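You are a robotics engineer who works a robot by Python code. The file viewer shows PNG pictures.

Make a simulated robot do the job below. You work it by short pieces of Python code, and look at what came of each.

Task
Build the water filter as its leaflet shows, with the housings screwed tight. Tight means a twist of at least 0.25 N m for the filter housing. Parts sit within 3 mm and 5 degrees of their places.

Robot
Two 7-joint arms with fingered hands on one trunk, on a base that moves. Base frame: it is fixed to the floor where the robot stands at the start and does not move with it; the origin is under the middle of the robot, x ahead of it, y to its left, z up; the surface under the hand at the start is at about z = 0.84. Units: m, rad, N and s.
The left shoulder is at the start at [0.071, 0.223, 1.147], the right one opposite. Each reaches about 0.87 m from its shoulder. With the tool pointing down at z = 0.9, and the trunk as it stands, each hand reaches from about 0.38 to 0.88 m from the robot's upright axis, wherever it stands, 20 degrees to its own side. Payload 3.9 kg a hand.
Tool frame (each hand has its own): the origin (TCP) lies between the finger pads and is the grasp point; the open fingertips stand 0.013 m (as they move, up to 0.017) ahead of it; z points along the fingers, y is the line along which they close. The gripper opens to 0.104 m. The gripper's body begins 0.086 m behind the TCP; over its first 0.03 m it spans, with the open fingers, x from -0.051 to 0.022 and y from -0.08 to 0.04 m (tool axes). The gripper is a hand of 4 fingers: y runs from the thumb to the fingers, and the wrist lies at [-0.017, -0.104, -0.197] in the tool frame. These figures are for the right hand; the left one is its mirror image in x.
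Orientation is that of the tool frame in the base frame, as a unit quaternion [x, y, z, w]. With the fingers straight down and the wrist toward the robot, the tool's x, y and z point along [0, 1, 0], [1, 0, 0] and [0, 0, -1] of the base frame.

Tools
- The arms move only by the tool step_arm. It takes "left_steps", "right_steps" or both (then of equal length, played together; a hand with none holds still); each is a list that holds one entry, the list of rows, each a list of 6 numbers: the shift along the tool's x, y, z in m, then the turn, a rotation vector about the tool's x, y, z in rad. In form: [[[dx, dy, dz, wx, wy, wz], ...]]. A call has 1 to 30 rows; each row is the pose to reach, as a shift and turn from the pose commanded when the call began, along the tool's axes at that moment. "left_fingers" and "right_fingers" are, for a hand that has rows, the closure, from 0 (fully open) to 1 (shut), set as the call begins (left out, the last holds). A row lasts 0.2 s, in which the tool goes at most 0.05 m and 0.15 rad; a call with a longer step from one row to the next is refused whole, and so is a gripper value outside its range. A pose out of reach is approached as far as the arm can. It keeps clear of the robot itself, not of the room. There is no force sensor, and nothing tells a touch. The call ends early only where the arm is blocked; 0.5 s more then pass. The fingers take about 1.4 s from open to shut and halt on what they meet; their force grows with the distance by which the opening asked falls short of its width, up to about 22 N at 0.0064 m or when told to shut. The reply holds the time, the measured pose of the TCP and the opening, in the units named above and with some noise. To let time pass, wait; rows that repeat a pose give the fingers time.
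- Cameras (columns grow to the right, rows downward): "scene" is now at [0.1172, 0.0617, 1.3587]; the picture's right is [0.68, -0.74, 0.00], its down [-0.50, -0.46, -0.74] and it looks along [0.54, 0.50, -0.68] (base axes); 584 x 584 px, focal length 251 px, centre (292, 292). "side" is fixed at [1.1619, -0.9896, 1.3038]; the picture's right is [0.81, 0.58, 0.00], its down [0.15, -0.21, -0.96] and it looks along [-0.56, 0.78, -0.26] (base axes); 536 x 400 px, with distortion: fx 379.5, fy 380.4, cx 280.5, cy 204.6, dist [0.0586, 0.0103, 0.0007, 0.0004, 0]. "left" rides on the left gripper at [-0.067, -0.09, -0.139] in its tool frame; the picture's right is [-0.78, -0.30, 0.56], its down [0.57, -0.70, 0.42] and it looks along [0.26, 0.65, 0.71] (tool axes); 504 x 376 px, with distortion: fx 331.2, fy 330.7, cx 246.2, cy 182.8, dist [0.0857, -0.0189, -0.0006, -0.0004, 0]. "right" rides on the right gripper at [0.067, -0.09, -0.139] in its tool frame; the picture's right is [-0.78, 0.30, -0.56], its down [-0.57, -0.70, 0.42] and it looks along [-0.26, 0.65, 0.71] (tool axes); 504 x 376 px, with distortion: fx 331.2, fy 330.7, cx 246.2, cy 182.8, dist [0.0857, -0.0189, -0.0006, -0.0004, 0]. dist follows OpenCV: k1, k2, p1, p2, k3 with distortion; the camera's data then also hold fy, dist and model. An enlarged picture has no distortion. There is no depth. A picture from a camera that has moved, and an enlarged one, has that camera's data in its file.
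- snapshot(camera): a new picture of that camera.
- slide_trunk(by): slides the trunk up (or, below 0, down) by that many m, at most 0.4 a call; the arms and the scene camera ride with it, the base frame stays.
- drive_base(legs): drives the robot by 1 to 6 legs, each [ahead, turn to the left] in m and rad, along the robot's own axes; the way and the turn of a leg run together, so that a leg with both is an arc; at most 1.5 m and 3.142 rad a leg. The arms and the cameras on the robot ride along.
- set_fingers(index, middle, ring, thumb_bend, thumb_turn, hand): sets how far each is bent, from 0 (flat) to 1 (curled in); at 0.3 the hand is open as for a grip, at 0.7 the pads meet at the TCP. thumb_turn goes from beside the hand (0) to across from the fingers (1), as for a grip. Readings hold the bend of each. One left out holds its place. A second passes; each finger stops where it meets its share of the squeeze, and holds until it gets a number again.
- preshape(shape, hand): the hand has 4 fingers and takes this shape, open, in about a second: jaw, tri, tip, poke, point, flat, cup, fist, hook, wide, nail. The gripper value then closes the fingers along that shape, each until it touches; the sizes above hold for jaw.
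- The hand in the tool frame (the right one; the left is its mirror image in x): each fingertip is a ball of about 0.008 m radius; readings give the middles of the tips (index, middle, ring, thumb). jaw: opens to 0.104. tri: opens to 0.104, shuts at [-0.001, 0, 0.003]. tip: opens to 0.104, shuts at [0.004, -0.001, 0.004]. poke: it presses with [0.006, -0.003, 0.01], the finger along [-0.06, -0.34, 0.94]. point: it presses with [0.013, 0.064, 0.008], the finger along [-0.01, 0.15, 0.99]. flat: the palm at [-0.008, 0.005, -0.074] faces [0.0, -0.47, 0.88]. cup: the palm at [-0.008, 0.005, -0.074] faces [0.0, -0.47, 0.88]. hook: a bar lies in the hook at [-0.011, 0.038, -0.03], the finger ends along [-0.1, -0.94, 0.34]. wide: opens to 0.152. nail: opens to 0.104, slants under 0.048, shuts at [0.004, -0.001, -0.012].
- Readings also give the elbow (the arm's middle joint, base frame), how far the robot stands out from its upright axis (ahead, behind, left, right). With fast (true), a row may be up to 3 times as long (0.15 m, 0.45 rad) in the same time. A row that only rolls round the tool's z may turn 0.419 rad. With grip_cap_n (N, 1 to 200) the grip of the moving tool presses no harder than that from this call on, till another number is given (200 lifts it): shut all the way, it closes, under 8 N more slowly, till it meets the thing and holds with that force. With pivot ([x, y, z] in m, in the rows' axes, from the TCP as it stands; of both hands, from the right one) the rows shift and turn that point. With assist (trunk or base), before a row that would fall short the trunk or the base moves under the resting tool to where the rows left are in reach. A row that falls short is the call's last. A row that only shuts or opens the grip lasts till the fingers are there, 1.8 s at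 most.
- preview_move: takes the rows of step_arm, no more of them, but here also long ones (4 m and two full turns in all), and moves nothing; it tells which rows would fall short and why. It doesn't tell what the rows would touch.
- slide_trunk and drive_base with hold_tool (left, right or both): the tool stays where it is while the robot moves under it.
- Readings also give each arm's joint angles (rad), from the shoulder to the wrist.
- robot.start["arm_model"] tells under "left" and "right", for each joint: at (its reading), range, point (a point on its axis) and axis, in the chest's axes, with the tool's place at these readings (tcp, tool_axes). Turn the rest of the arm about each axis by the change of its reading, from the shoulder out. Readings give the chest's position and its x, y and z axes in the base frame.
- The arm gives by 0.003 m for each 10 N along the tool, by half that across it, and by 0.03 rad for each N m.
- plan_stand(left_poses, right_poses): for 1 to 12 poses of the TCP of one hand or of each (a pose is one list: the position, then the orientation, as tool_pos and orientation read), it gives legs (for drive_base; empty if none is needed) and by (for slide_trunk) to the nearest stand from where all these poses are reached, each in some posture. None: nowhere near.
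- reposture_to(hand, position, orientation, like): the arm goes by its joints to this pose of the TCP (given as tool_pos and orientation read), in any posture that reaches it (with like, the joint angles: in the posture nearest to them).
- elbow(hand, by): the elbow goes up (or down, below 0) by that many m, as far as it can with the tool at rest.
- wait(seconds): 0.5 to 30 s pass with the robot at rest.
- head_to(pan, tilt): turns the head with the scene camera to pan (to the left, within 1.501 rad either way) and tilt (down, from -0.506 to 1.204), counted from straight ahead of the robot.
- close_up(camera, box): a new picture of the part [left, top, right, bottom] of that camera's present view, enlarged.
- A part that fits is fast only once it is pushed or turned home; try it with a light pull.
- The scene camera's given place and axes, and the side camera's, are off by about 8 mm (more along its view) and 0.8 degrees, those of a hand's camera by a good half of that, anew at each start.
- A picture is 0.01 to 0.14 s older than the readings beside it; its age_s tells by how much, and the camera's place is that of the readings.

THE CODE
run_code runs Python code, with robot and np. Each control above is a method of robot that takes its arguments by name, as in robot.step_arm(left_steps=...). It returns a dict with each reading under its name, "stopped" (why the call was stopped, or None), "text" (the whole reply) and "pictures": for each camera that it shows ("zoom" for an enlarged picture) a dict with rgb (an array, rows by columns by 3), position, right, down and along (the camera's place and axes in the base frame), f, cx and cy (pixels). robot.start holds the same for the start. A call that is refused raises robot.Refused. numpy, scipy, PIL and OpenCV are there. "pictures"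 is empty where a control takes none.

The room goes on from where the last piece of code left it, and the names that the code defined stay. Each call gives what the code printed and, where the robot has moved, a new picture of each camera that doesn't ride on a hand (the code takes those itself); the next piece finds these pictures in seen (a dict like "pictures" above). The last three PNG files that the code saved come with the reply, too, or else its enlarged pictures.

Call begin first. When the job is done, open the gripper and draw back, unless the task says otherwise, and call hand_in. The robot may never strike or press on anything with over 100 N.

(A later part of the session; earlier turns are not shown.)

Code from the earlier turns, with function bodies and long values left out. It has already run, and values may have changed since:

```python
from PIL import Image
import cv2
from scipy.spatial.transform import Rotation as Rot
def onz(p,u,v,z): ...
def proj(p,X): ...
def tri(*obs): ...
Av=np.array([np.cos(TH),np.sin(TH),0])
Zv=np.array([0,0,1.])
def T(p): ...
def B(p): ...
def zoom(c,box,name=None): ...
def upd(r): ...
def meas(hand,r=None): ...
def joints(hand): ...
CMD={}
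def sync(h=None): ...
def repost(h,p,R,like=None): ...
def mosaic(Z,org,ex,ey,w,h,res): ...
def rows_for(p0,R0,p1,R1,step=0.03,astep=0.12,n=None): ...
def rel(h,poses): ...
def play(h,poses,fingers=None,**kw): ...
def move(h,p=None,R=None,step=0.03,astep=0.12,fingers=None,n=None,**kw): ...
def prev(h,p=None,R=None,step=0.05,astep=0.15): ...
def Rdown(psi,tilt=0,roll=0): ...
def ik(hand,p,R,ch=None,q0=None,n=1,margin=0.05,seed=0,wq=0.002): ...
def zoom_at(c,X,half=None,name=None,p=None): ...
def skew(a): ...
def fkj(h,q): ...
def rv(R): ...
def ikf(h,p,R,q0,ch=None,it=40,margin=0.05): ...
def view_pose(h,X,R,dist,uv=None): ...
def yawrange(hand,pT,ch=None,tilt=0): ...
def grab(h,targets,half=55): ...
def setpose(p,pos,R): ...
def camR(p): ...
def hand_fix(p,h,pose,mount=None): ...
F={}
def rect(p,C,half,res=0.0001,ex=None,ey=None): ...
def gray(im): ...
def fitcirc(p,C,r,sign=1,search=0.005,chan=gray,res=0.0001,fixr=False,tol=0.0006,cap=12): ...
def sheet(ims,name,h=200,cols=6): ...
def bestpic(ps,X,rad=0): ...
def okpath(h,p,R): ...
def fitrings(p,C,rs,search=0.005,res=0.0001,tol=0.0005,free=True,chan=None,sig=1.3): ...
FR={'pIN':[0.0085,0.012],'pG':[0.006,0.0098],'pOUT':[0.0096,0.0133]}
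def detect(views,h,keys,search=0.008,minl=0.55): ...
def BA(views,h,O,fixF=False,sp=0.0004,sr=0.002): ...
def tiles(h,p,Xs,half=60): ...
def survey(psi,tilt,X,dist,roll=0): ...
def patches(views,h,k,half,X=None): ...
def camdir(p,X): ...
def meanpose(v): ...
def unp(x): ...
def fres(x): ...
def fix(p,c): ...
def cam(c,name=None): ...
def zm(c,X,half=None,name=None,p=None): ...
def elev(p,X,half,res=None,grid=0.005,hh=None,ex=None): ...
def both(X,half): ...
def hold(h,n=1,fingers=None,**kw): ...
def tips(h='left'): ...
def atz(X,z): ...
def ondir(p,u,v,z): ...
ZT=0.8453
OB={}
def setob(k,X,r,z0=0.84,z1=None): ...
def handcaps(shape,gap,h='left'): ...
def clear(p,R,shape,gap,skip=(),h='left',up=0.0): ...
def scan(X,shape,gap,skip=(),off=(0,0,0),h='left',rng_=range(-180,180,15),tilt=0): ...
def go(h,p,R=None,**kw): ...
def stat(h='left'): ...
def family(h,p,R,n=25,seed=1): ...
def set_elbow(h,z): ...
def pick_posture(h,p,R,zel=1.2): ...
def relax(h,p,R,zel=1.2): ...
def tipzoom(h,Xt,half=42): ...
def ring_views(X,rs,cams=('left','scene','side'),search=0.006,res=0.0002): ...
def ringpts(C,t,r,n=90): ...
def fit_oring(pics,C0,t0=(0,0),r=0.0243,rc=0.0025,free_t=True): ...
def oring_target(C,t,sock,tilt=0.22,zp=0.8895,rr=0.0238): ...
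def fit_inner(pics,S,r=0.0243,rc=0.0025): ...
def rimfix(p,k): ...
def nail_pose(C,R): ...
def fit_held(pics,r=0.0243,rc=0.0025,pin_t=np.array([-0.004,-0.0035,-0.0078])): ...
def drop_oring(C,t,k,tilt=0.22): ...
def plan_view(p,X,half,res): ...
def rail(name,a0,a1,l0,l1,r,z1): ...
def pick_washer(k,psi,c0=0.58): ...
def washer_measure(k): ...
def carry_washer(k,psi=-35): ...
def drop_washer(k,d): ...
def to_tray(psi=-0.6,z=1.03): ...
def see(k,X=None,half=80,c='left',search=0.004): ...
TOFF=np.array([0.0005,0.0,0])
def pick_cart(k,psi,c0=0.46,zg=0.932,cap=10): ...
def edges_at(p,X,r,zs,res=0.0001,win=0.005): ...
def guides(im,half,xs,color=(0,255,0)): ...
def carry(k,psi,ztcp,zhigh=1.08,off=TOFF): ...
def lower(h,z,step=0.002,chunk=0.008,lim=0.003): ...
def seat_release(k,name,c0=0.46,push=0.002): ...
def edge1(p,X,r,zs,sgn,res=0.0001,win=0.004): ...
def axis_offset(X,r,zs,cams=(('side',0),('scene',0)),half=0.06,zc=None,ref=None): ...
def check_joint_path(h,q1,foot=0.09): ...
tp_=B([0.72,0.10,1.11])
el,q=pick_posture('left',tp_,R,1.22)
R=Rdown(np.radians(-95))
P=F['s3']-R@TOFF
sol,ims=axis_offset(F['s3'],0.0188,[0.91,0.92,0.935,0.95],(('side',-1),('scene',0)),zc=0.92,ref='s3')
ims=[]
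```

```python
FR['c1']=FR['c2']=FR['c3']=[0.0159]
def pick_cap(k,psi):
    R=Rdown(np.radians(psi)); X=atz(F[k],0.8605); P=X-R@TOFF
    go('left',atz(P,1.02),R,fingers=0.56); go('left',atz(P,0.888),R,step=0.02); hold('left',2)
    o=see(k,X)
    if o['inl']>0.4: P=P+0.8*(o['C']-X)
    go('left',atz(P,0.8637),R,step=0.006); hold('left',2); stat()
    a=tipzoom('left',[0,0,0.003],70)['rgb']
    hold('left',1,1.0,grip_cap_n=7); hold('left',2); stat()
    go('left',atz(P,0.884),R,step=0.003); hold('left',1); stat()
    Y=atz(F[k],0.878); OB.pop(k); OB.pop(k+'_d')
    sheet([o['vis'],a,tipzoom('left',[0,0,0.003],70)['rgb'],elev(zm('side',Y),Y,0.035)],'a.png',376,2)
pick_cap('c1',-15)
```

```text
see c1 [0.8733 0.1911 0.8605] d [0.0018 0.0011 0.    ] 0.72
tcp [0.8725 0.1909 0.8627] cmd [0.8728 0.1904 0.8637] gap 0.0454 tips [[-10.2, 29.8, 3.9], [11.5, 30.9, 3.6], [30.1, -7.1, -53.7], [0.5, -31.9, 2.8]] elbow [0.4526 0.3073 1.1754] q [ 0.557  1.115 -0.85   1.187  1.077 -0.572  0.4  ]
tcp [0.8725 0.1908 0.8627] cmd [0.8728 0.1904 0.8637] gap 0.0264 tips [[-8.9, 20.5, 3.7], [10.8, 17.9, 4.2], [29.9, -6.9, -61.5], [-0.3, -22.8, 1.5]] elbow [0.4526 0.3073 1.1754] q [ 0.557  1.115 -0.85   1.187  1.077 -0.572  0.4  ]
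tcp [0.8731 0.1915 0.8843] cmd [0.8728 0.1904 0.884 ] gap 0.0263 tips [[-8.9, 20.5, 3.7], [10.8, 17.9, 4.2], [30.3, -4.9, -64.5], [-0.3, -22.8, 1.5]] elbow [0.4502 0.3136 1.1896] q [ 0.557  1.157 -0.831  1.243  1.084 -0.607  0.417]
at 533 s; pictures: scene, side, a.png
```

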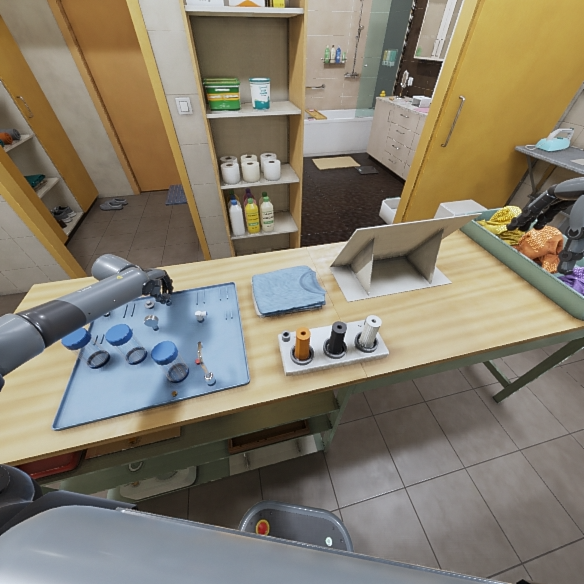

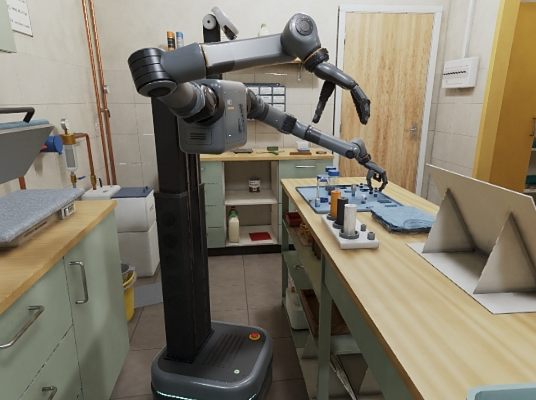

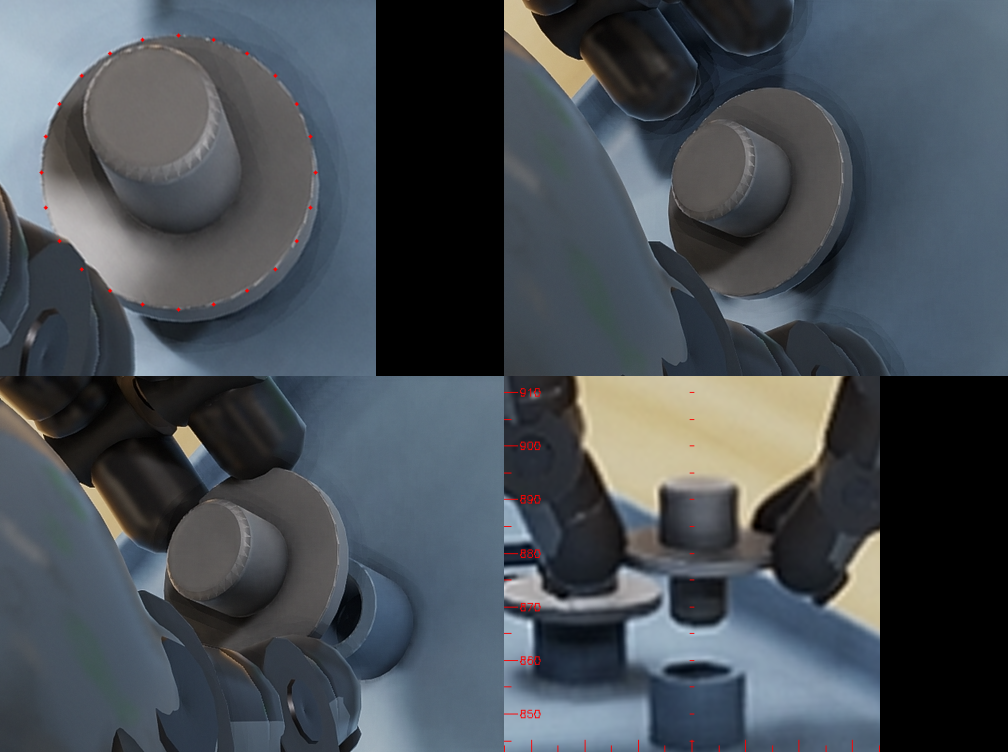

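```python
for nm,k in (('white','s1'),('black','s2'),('orange','s3')): F[nm+'T']=atz(F[k],0.9733); setob(nm,F[nm+'T'],0.019)
def cap_measure(nm):
    p0,R0=CMD['left']; X=p0+R0@np.array([0.0005,0,0.0032]); Y=F[nm+'T']
    pz=zm('left',(X+Y)/2,75); oc=fitrings(pz,X,[0.0159],0.004); ot=fitrings(pz,Y,[0.019],0.004)
    d=T(ot['C']-oc['C']); print('cap',T(oc['C']-atz(Y,X[2])),oc['r'],round(oc['inl'],2),'top',T(ot['C']-Y),ot['r'],round(ot['inl'],2),'need',d[:2])
    pd=zm('side',Y); ex,o=edges_at(pd,Y,0.0053,[X[2]-0.009],win=0.003); ex,o2=edges_at(pd,Y,0.0188,[0.966]); print('side ex',T(ex)[:2].round(2),'stem',(o[0,1:]*1000).round(1),'cart',(o2[0,1:]*1000).round(1))
    ds=(o2[0,1]-o[0,1]); e=T(ex); dd=d*[1,1,0]; print('hand along ex',(dd@e*1000).round(1),'side',round(ds*1000,1))
    return dd+0.6*(ds-dd@e)*e,[oc['vis'],ot['vis'],guides(elev(pd,atz(Y,0.983),0.025),0.025,[-0.0053,0.0053])]
def carry_cap(nm,psi=-20):
    go('left',atz(CMD['left'][0],1.04),step=0.02)
    go('left',B([0.70,-0.06,1.04]),Rdown(-0.5),step=0.025)
    R=Rdown(np.radians(psi)); P=F[nm+'T']-R@TOFF
    go('left',atz(P,1.04),R,step=0.025); go('left',atz(P,0.9935),R,step=0.012); hold('left',3); stat()
    d,ims=cap_measure(nm); sheet(ims,'a.png',401,3); print('d',d); return d
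d=carry_cap('white')
```

```text
tcp [ 0.553  -0.3846  0.9929] cmd [ 0.5526 -0.3837  0.9935] gap 0.0236 tips [[-8.9, 20.5, 3.7], [10.8, 17.9, 4.2], [29.7, -4.7, -63.3], [-0.4, -21.6, 3.2]] elbow [0.4839 0.0163 1.169 ] q [ 1.114  0.206 -1.258  1.525  0.461 -1.532  1.524]
cap [-0.0004 -0.      0.    ] [0.0159] 0.36 top [-0.0004  0.0011  0.    ] [0.0192] 0.38 need [0.     0.0011]
side ex [ 0.94 -0.33] stem [0.6 5.4] cart [-0.1 18.7]
hand along ex -0.3 side -0.8
d [-0.0002  0.0012 -0.    ]
at 544 s; pictures: scene, side, a.png
```

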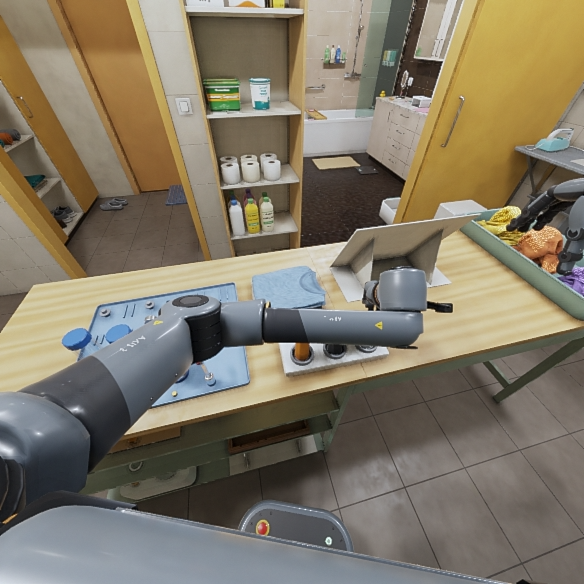

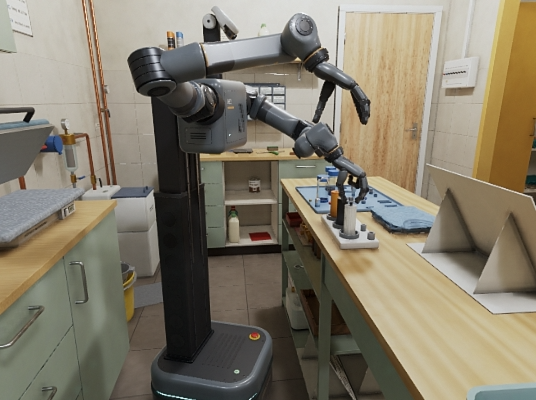

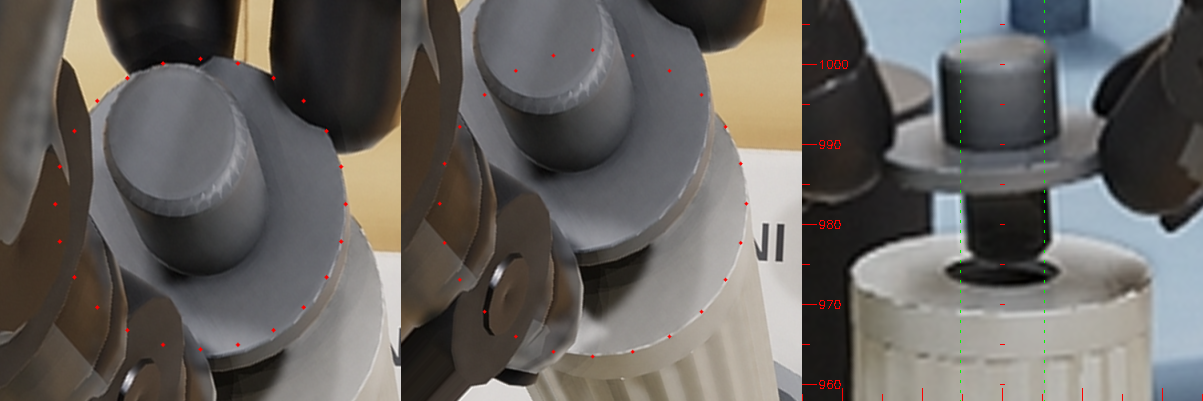

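```python
def drop_cap(nm,d):
    P=CMD['left'][0]+B(d); go('left',P,step=0.002); lower('left',0.9845,step=0.0015,chunk=0.0045); hold('left',1)
    Y=atz(F[nm+'T'],0.983); a=elev(zm('side',Y),Y,0.025)
    hold('left',2,0.56); go('left',atz(P,1.02),step=0.008)
    sheet([a,elev(zm('side',Y),Y,0.025),zm('left',Y,60)['rgb']],'b.png',401,3)
drop_cap('white',d*[1,0.8,0]+[-0.0002,0,0])
```

```text
z 0.989 lag -1.5 tipz [  3.7   4.2 -63.3   3.2]
  z 0.9845 lag 0.6 tipz [  3.7   4.2 -63.3   3.2]
at 549 s; pictures: scene, side, b.png
```

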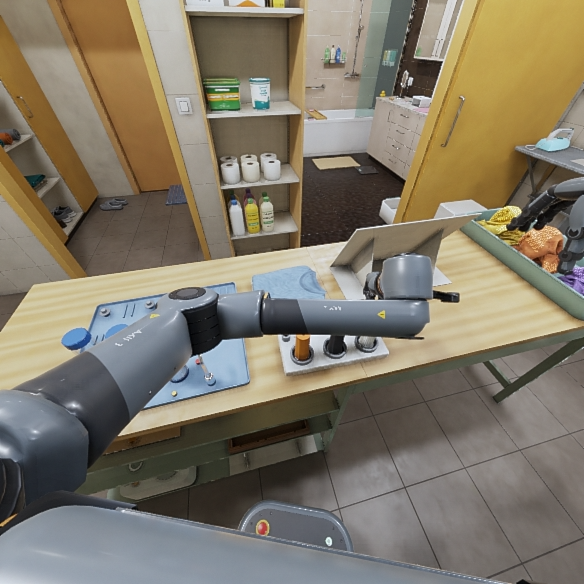

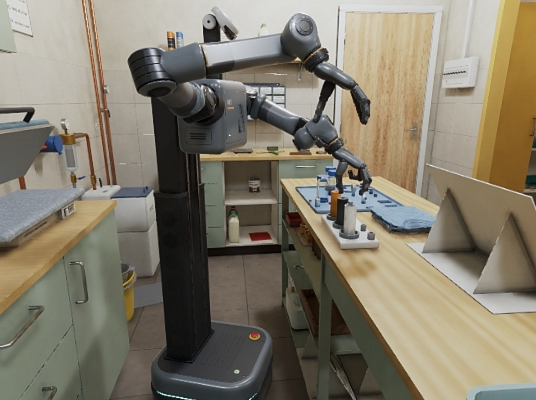

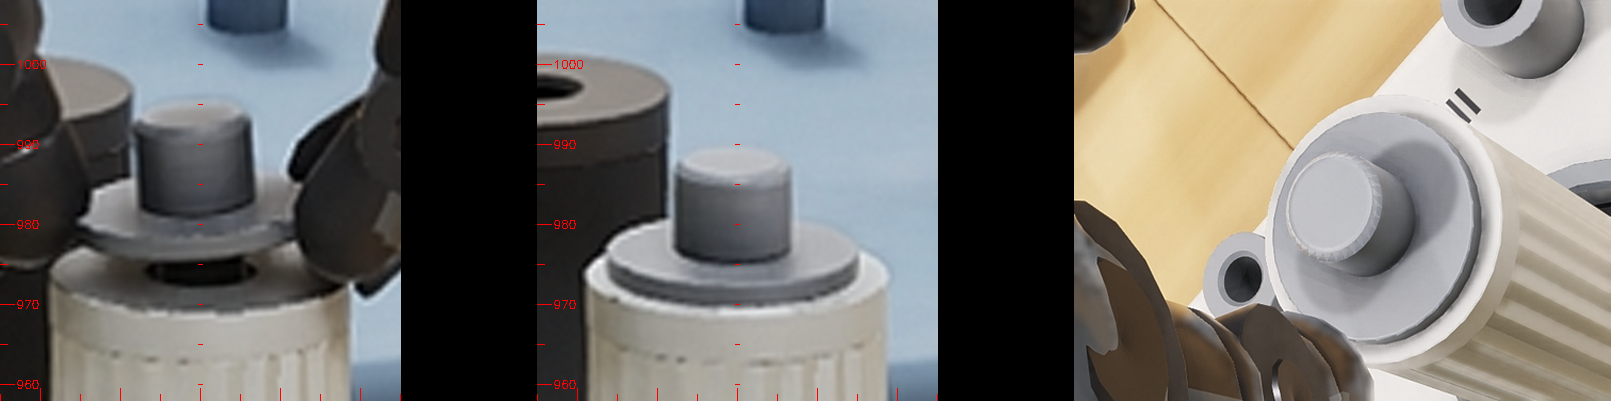

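```python
setob('cap1',atz(F['s1'],0.988),0.0075)
to_tray(-0.5,1.05)
pick_cap('c2',-15)
import shutil; shutil.copy('a.png','c.png')
```

```text
see c2 [0.8719 0.248  0.8605] d [-0.0006 -0.003   0.    ] 0.71
tcp [0.8716 0.247  0.8638] cmd [0.8719 0.2481 0.8637] gap 0.0455 tips [[-9.9, 30.3, 4.3], [10.5, 31.5, 4.0], [31.3, -6.4, -53.8], [-0.1, -31.9, 3.5]] elbow [0.4477 0.3099 1.1822] q [ 0.508  1.121 -0.74   1.082  1.258 -0.574  0.133]
tcp [0.8732 0.2488 0.8646] cmd [0.8719 0.2481 0.8637] gap 0.0254 tips [[-8.8, 21.2, 3.7], [10.9, 19.9, 3.3], [29.7, -5.0, -64.0], [0.0, -20.4, 2.8]] elbow [0.4477 0.3099 1.1822] q [ 0.506  1.121 -0.74   1.082  1.258 -0.574  0.133]
tcp [0.8727 0.2481 0.8839] cmd [0.8719 0.2481 0.884 ] gap 0.0257 tips [[-8.8, 21.2, 3.7], [10.9, 19.9, 3.3], [29.7, -5.0, -64.0], [0.0, -20.4, 2.8]] elbow [0.4422 0.3227 1.1911] q [ 0.494  1.168 -0.723  1.15   1.25  -0.604  0.171]
at 565 s; pictures: scene, side, a.png, c.png
```

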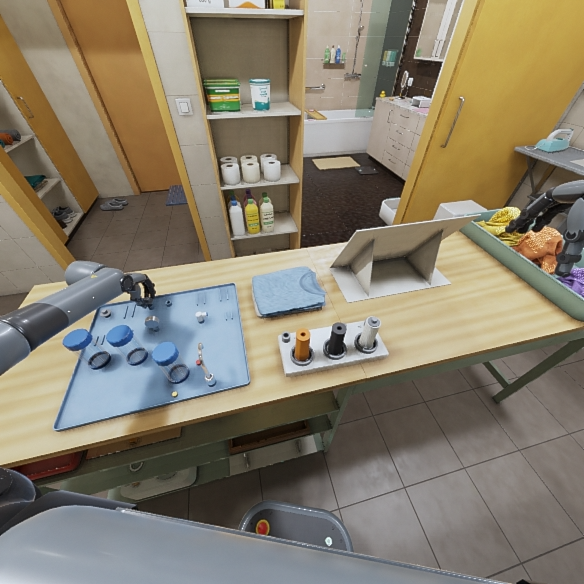

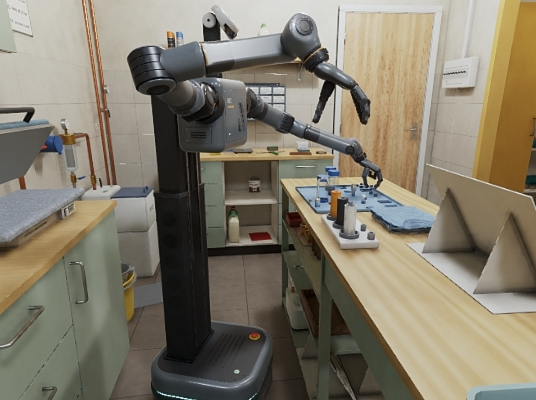

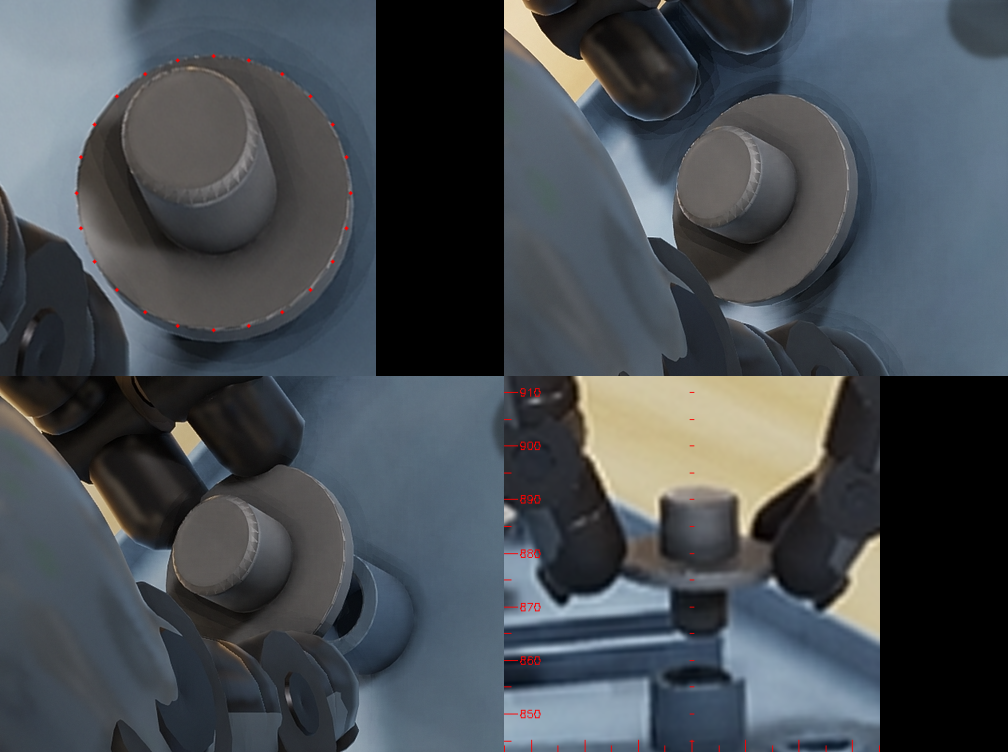

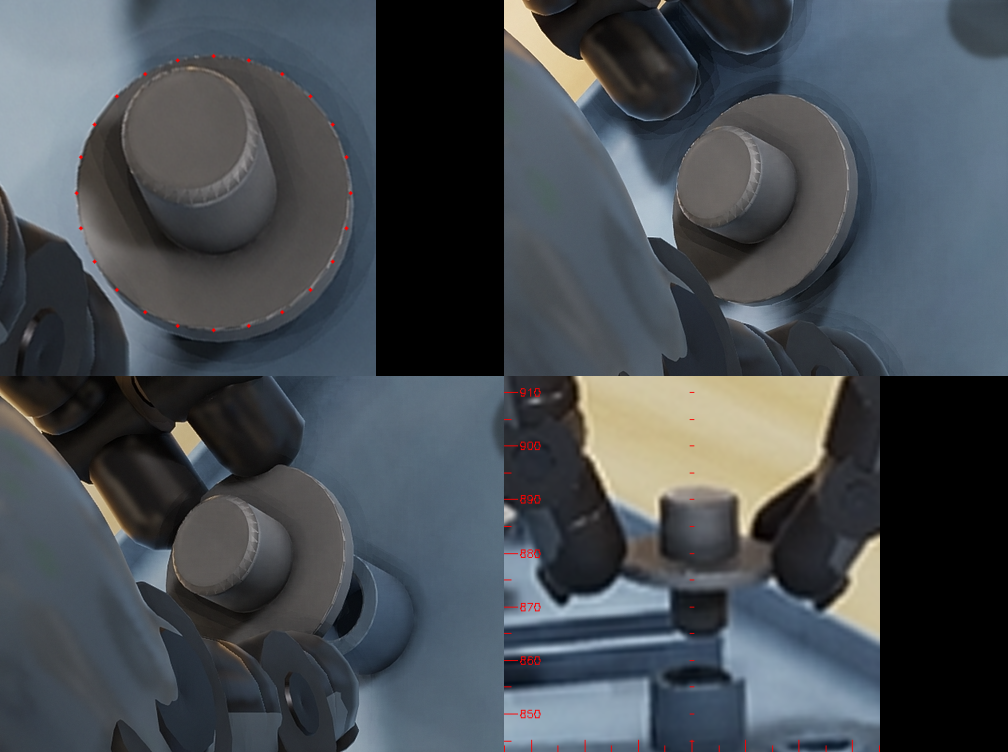

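```python
def carry_cap(nm,psi=-20):
    go('left',atz(CMD['left'][0],1.04),step=0.03)
    go('left',B([0.70,-0.06,1.04]),Rdown(-0.5),step=0.035)
    R=Rdown(np.radians(psi)); P=F[nm+'T']-R@TOFF
    go('left',atz(P,1.04),R,step=0.035); go('left',atz(P,0.9955),R,step=0.012); hold('left',2); stat()
    d,ims=cap_measure(nm); sheet(ims,'a.png',401,3); print('d',d); return d
d=carry_cap('black')
```

```text
tcp [ 0.557  -0.2889  0.995 ] cmd [ 0.5567 -0.2888  0.9955] gap 0.0001 tips [[-7.6, 4.8, 3.8], [10.7, 2.9, 2.8], [29.8, -3.1, -64.3], [-1.0, -4.8, 2.8]] elbow [0.4985 0.1111 1.1455] q [ 0.935  0.478 -1.206  1.895  0.389 -1.606  1.492]
cap [ 0.0018 -0.0002  0.    ] [0.0161] 0.18 top [-0.0023 -0.0009  0.    ] [0.0187] 0.64 need [-0.0041 -0.0007]
side ex [ 0.95 -0.31] stem [-2.1  4.9] cart [-0.5 18.7]
hand along ex -3.7 side 1.6
d [-0.0011 -0.0017  0.    ]
at 573 s; pictures: scene, side, a.png
```

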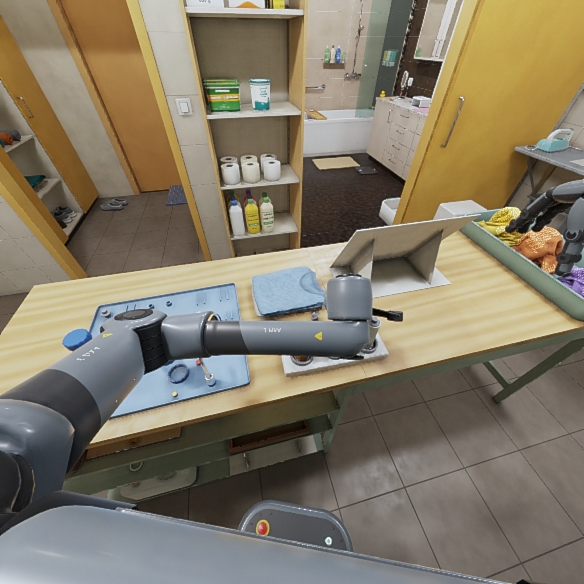

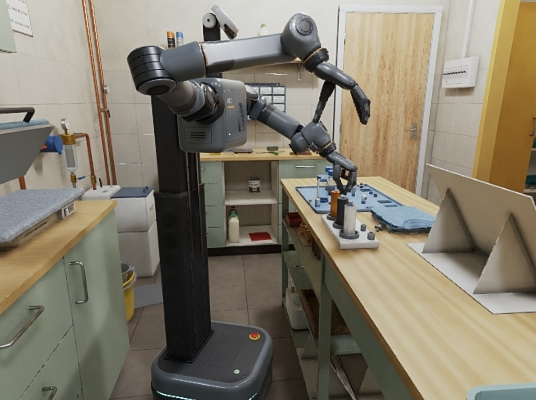

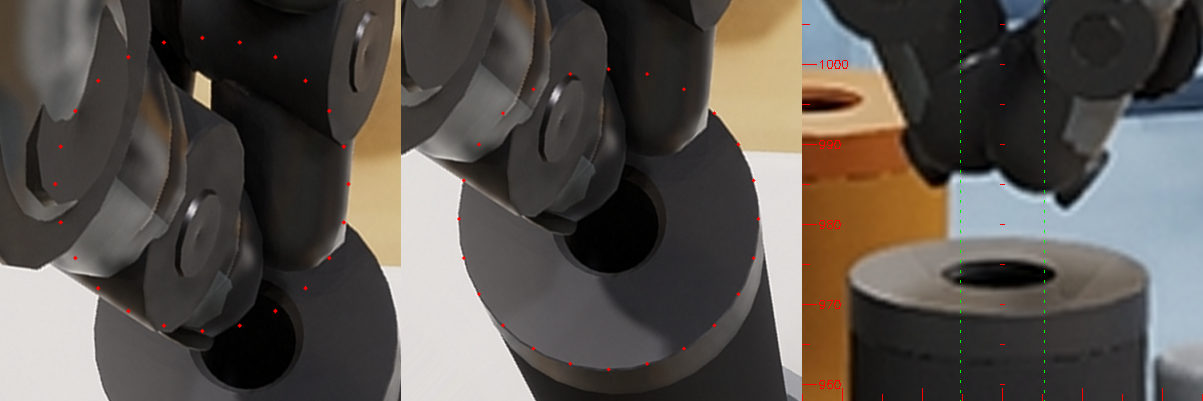

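```python
go('left',atz(CMD['left'][0],1.08)); go('left',B([0.72,0.10,1.15]),Rdown(-0.9))
ps=cam('scene')
zoom('scene',[50,270,260,440],'a.png'); zoom('scene',[230,240,440,410],'b.png'); zoom('side',[280,165,440,265],'c.png')
```

```text
at 578 s; pictures: scene, side, a.png, b.png, c.png
```

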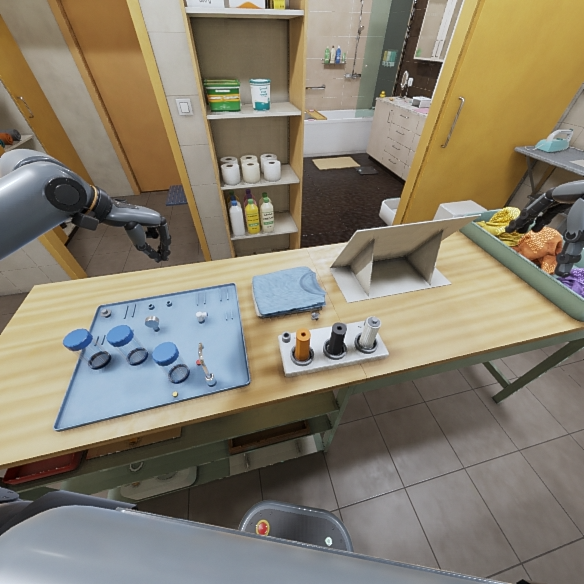

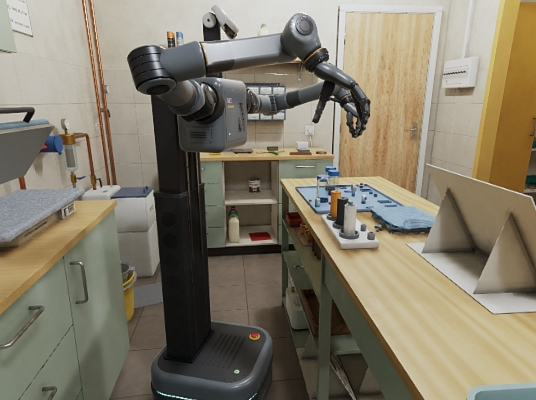

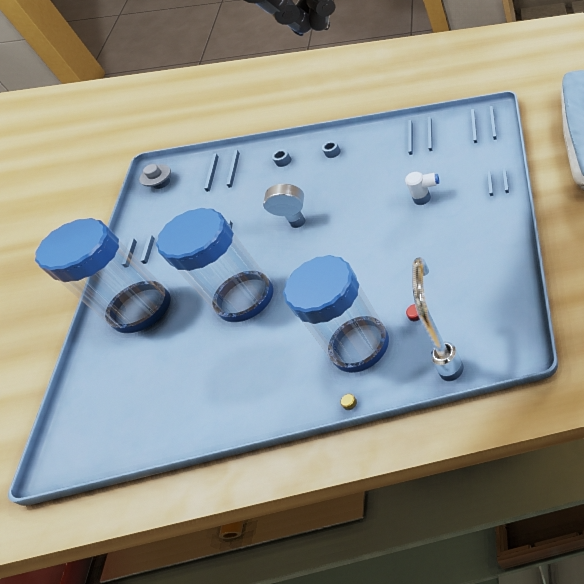

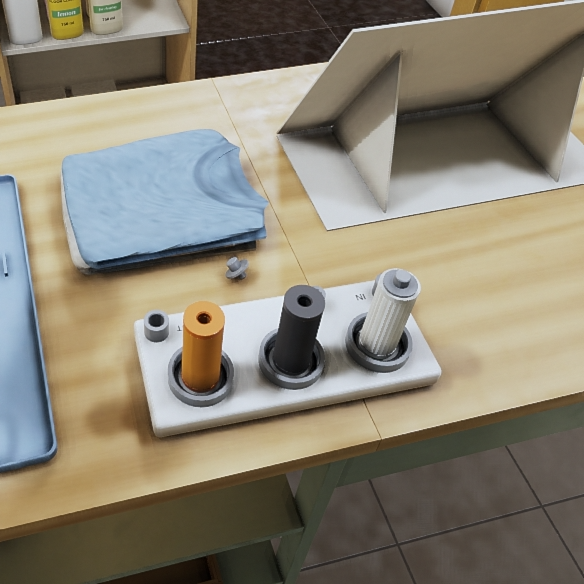

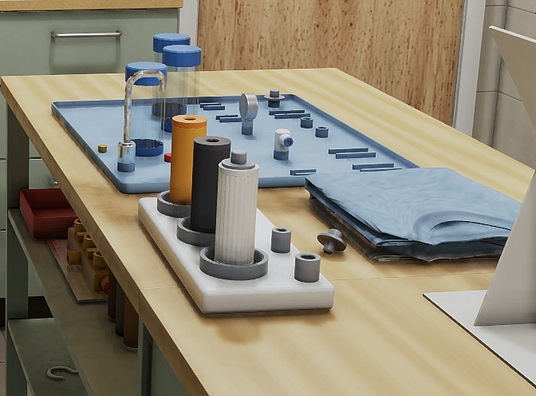

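```python
z1=zoom('scene',[290,290,339,339]); z1=fix(z1,'scene'); X=onz(ps,315,316,0.85); print(T(X))
R=Rdown(-1.4,0.35); p=view_pose('left',X,R,0.33); print(T(p)); p[2]=max(p[2],1.04)
go('left',B([0.72,-0.1,1.08]),Rdown(-1.2,0.2),fingers=0.5); go('left',p,R); hold('left',2); stat()
CV=[zm('left',X,42),zm('scene',X),zm('side',X)]
def crop(p,X,w):
    u,v=proj(p,X)[0]; u=int(u); v=int(v); return np.pad(p['rgb'],((w,w),(w,w),(0,0)))[v:v+2*w,u:u+2*w]
Image.fromarray(plan_view(zm('left',X,120),atz(X,0.85),0.08,0.00025)).save('b.png')
sheet([crop(CV[0],X,160),crop(CV[1],X,60),crop(CV[2],X,60)],'a.png',400,3)
```

```text
[ 0.7027 -0.279   0.85  ]
[ 0.7702 -0.2326  1.0119]
tcp [ 0.7698 -0.2321  1.0403] cmd [ 0.7702 -0.2326  1.04  ] gap 0.0498 tips [[-9.3, 34.2, 3.7], [11.3, 33.5, 4.2], [30.1, -6.4, -53.8], [-0.3, -33.7, 2.8]] elbow [0.522  0.0367 1.2494] q [ 1.314  0.382 -0.902  0.819  1.297 -1.389 -0.417]
at 583 s; pictures: scene, side, b.png, a.png
```

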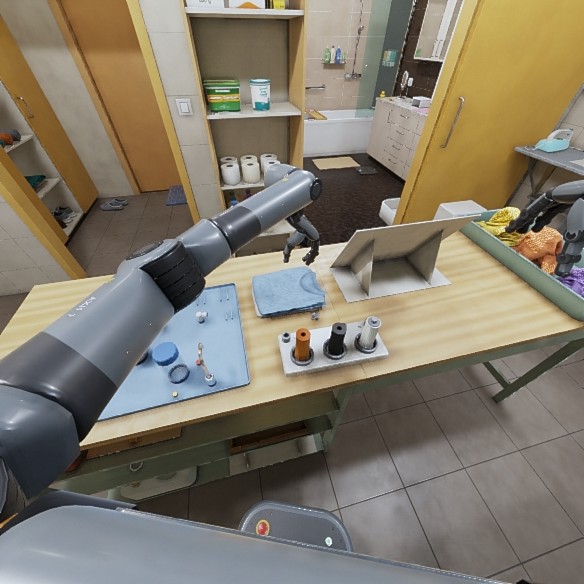

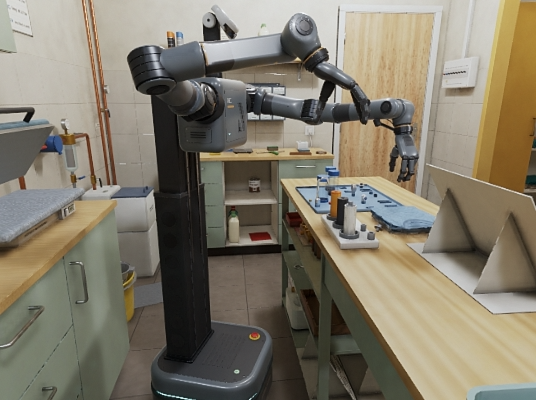

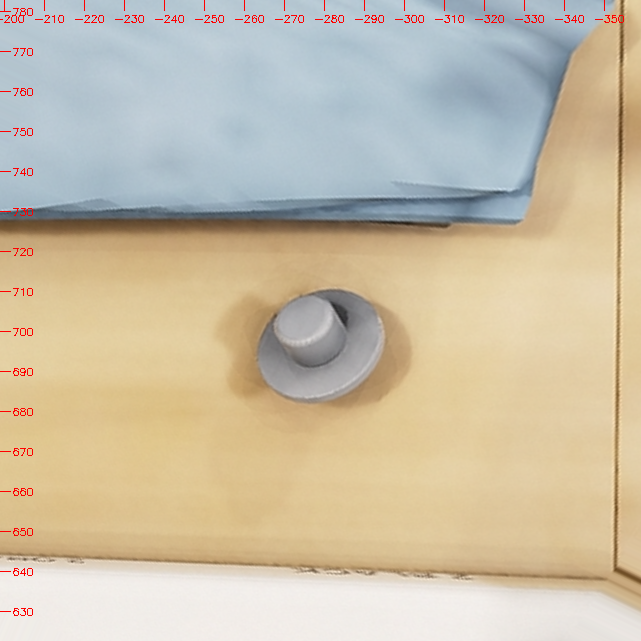

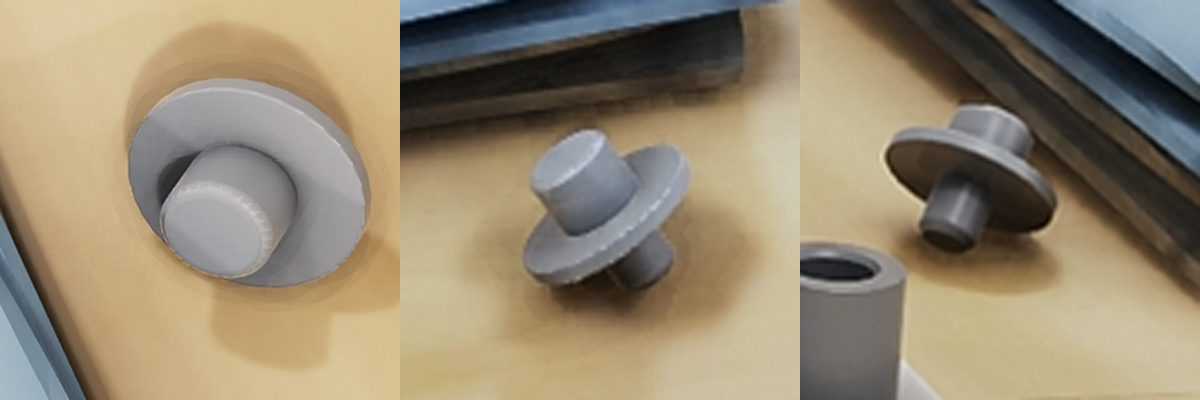

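```python
def uncrop(p,X,w,x,y,size=400):
    u,v=proj(p,X)[0]; return (p,int(u)-w+(x+.5)*2*w/size-.5,int(v)-w+(y+.5)*2*w/size-.5)
K,e1=tri(uncrop(CV[0],X,160,215,231),uncrop(CV[1],X,60,167,161)); D_,e2=tri(uncrop(CV[0],X,160,245,186),uncrop(CV[1],X,60,206,211))
print(T(K),e1,T(D_),e2,np.linalg.norm(K-D_))
def circ(C,n,r,m=48):
    u=np.cross(n,[0.3,0.1,1.] if abs(n[2])<0.9 else [1.,0,0]); u/=np.linalg.norm(u); v=np.cross(n,u); th=np.linspace(0,2*np.pi,m,endpoint=False)
    return C+r*(np.cos(th)[:,None]*u+np.sin(th)[:,None]*v)
def draw_cap(p,C,n,w,size=400):
    u,v=proj(p,C)[0]; u=int(u); v=int(v); im=cv2.resize(np.pad(p['rgb'],((w,w),(w,w),(0,0)))[v:v+2*w,u:u+2*w],(size,size),interpolation=cv2.INTER_CUBIC)
    for h_,r,col in [(0,0.0159,(255,0,0)),(-0.0028,0.0159,(255,255,0)),(0.0115,0.006,(255,0,0)),(0,0.0072,(0,255,0)),(-0.0135,0.0045,(0,255,255))]:
        for q in proj(p,circ(C+n*h_,n,r,32)): cv2.circle(im,(int(round((q[0]-u+w+.5)*size/2/w-.5)),int(round((q[1]-v+w+.5)*size/2/w-.5))),1,col,-1)
    return im
nK=(K-D_)/np.linalg.norm(K-D_); print(T(nK),np.degrees(np.arccos(nK[2])),np.degrees(np.arctan2(T(nK)[1],T(nK)[0])))
sheet([draw_cap(CV[0],D_,nK,160),draw_cap(CV[1],D_,nK,60),draw_cap(CV[2],D_,nK,60)],'a.png',400,3)
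```

```text
[ 0.7026 -0.2719  0.8628] [0.00020716127904024244, 0.00020716127904011163] [ 0.6967 -0.2772  0.8553] [0.00015925212592349488, 0.00015925212592348496] 0.01089784230358935
[0.5382 0.4878 0.6873] 46.58283381076443 42.191748490843096
at 583 s; pictures: a.png
```

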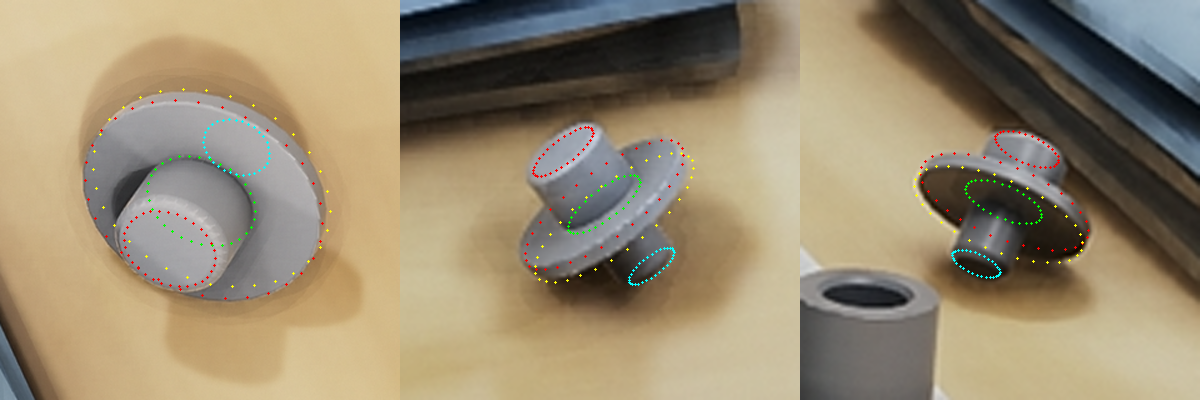

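```python
tl,az=np.radians(44),np.radians(40); nK=B([np.sin(tl)*np.cos(az),np.sin(tl)*np.sin(az),np.cos(tl)]); D_=B([0.6966,-0.2772,0.8546])
PM=np.array([-0.0038,-0.0005,0.0032]); R=Rdown(np.radians(-34.4)); Pk=D_+0.0078*nK-R@PM
rail('shirt',0.733,0.733,-0.33,-0.08,0.005,0.878); rail('shirt2',0.745,0.745,-0.33,-0.08,0.005,0.878)
print(T(Pk),clear(Pk,R,'tip',0.022,up=0.2))
upd(robot.preshape(shape='tip',hand='left')); hold('left',1,0.8,grip_cap_n=6)
go('left',atz(Pk,1.04),R); go('left',Pk+[0,0,0.02],R,step=0.02); hold('left',2); stat()
sheet([draw_cap(zm('left',D_,50),D_,nK,180),draw_cap(zm('side',D_),D_,nK,90),draw_cap(zm('scene',D_),D_,nK,90)],'a.png',400,3)
```

```text
[ 0.7033 -0.2709  0.8634] (-0.0025, 'shirt_7')
tcp [ 0.7036 -0.2726  0.8844] cmd [ 0.7033 -0.2709  0.8834] gap 0.0212 tips [[-8.6, 16.9, 4.5], [11.0, -3.4, -46.6], [30.1, -6.4, -53.8], [-0.2, -19.0, 3.2]] elbow [0.4809 0.1195 1.1172] q [ 0.826  0.454 -1.096  1.356  0.431 -0.983  0.958]
at 590 s; pictures: scene, side, a.png
```

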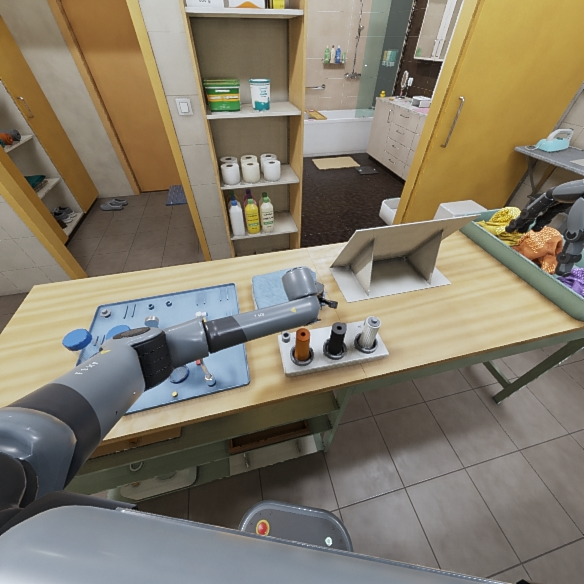

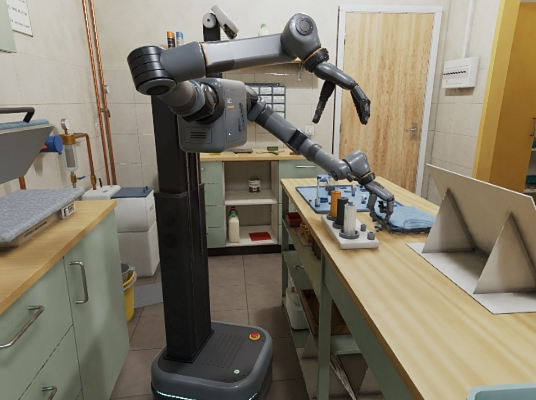

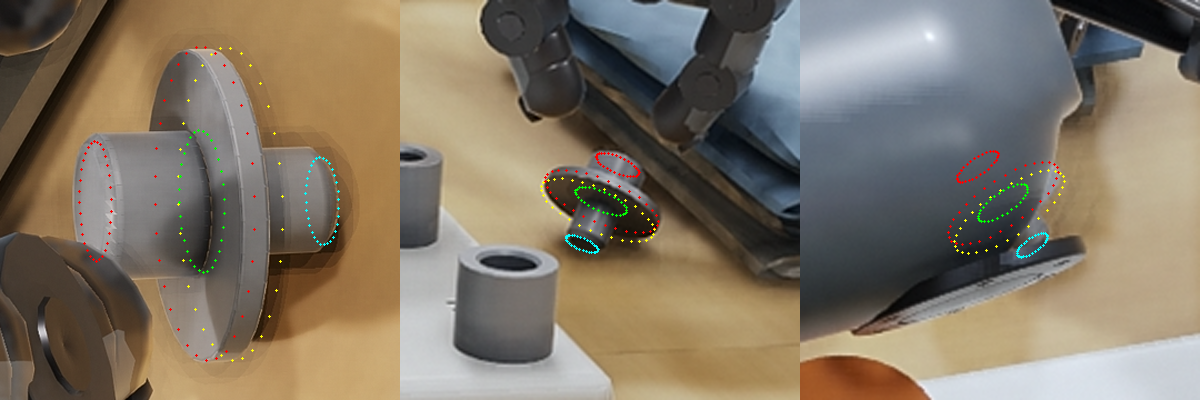

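```python
Pk=D_+0.0083*nK-R@PM
go('left',Pk+[0,0,0.008],R,step=0.006); go('left',Pk,R,step=0.003); hold('left',2); stat()
a=tipzoom('left',[-0.004,0,0.005],55)['rgb']; a2=crop(zm('side',D_),D_,70)
hold('left',1,1.0,grip_cap_n=3); hold('left',1); stat()
b=tipzoom('left',[-0.004,0,0.005],55)['rgb']; b2=crop(zm('side',D_),D_,70)
go('left',Pk+[0,0,0.012],R,step=0.004); stat()
c_=tipzoom('left',[-0.004,0,0.005],55)['rgb']; c2=crop(zm('side',D_),D_,70)
sheet([a,b,c_,a2,b2,c2],'a.png',376,3)
```

```text
tcp [ 0.7034 -0.269   0.8648] cmd [ 0.7036 -0.2706  0.8638] gap 0.0219 tips [[-8.3, 16.7, 4.2], [11.0, -3.4, -46.6], [30.1, -6.4, -53.8], [-0.2, -19.0, 3.2]] elbow [0.474  0.113  1.1148] q [ 0.81   0.431 -1.108  1.306  0.408 -0.939  0.962]
tcp [ 0.7035 -0.2691  0.8649] cmd [ 0.7036 -0.2706  0.8638] gap 0.0117 tips [[-7.7, 12.8, 3.5], [10.5, -2.2, -51.2], [29.8, -6.2, -59.0], [0.9, -12.9, 3.2]] elbow [0.474  0.113  1.1148] q [ 0.81   0.431 -1.108  1.306  0.408 -0.939  0.962]
tcp [ 0.7037 -0.2708  0.8769] cmd [ 0.7036 -0.2706  0.8758] gap 0.0117 tips [[-7.7, 12.8, 3.5], [10.5, -2.2, -51.2], [29.8, -6.2, -59.0], [0.9, -12.9, 3.2]] elbow [0.4777 0.1149 1.1153] q [ 0.817  0.443 -1.096  1.337  0.422 -0.967  0.955]
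at 595 s; pictures: scene, side, a.png
```

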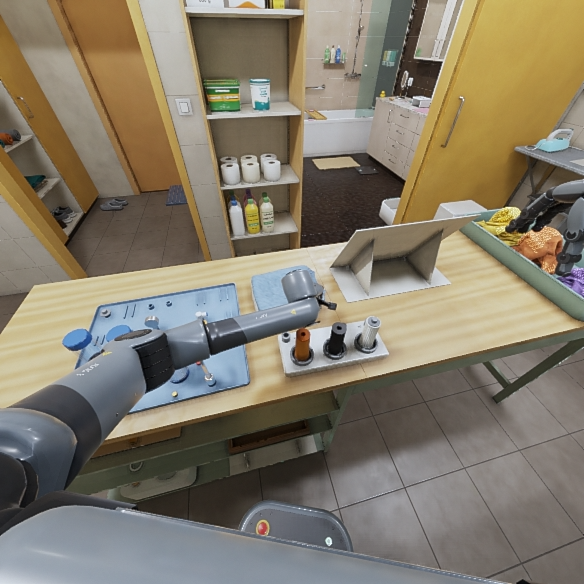

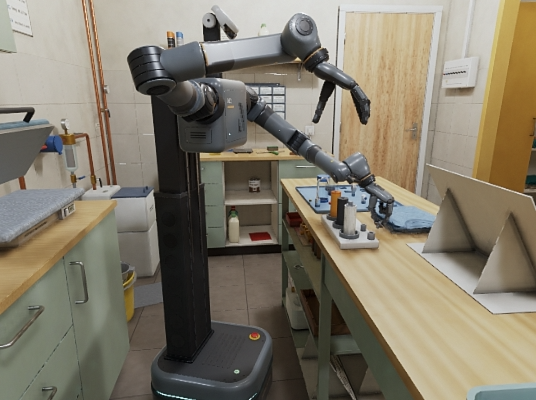

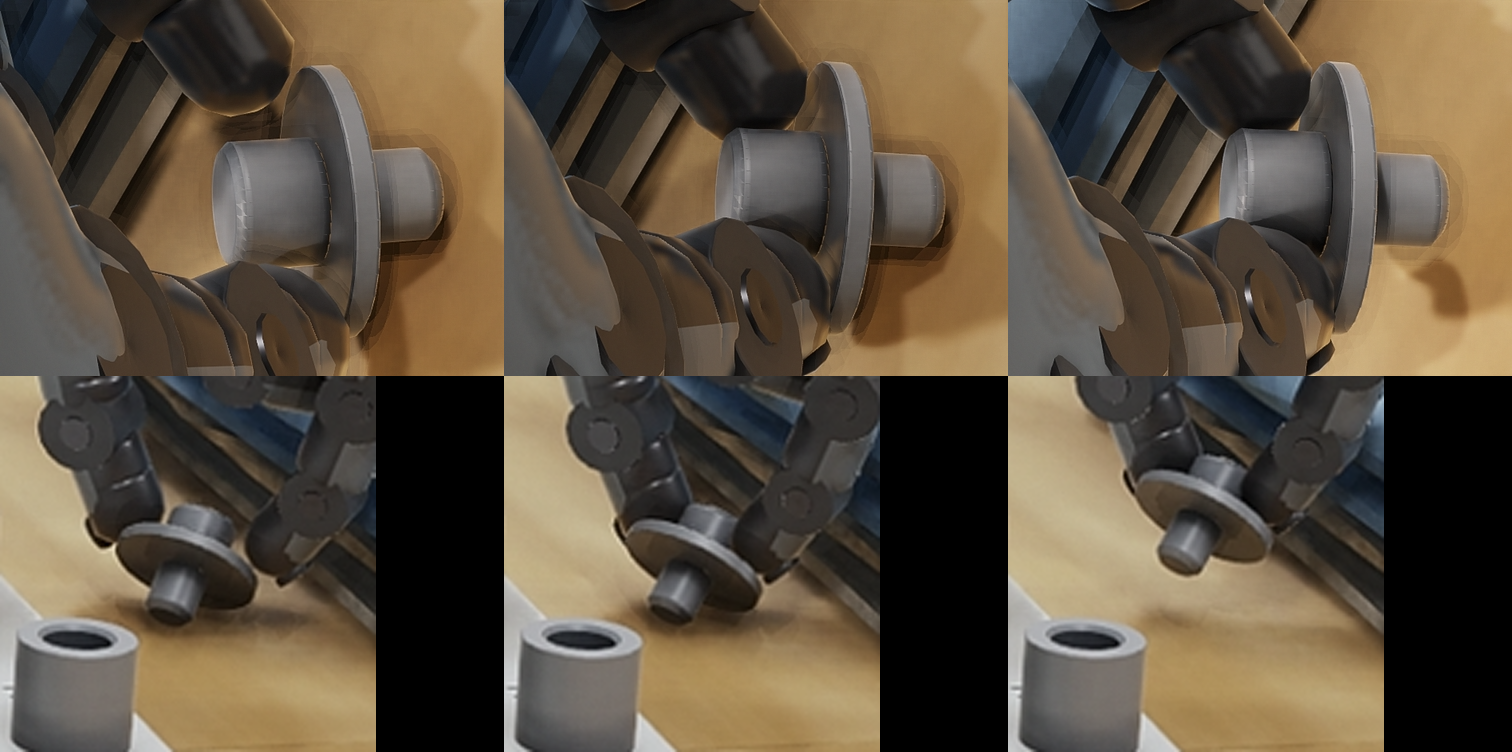

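```python
n_t=R.T@nK; pin_t=PM.copy()
ax=np.cross(nK,Zv); R2=Rot.from_rotvec(ax/np.linalg.norm(ax)*np.arccos(nK[2])).as_matrix()@R
tgt=atz(F['s2'],0.9733+0.004+0.0145+0.0078)
P2=tgt-R2@pin_t
ok=okpath('left',P2+[0,0,0.02],R2); print(ok,ikf('left',P2,R2,joints('left')))
if ok:
    move('left',atz(Pk,1.02),R,step=0.035)
    go('left',P2+[0,0,0.02],R2,step=0.03,astep=0.13); move('left',P2,R2,step=0.01); stat()
    Y=atz(F['s2'],0.985); pl=zm('left',Y,60); pd=zm('side',Y)
    sheet([guides(elev(pl,Y,0.025),0.025,[-0.0053,0.0053]),guides(elev(pd,Y,0.025),0.025,[-0.0053,0.0053])],'a.png',500,2)
    for p in (pl,pd):
        d=Y-p['position']; d[2]=0; print(T(np.cross(d/np.linalg.norm(d),Zv)))
```

```text
True (3.814896054966775e-05, array([ 0.991 ,  0.2145, -1.4222,  1.6397, -0.0444, -1.8917,  1.0012]))
tcp [ 0.5569 -0.2882  1.0055] cmd [ 0.5569 -0.2876  1.0045] gap 0.0118 tips [[-7.7, 12.8, 3.5], [11.0, -2.8, -52.8], [29.8, -6.2, -59.0], [-0.4, -12.8, 3.4]] elbow [0.4837 0.0311 1.1584] q [ 1.087  0.243 -1.501  1.66   0.079 -1.894  1.096]
[ 0.2993 -0.9542  0.    ]
[ 0.9515 -0.3076  0.    ]
at 599 s; pictures: scene, side, a.png
```

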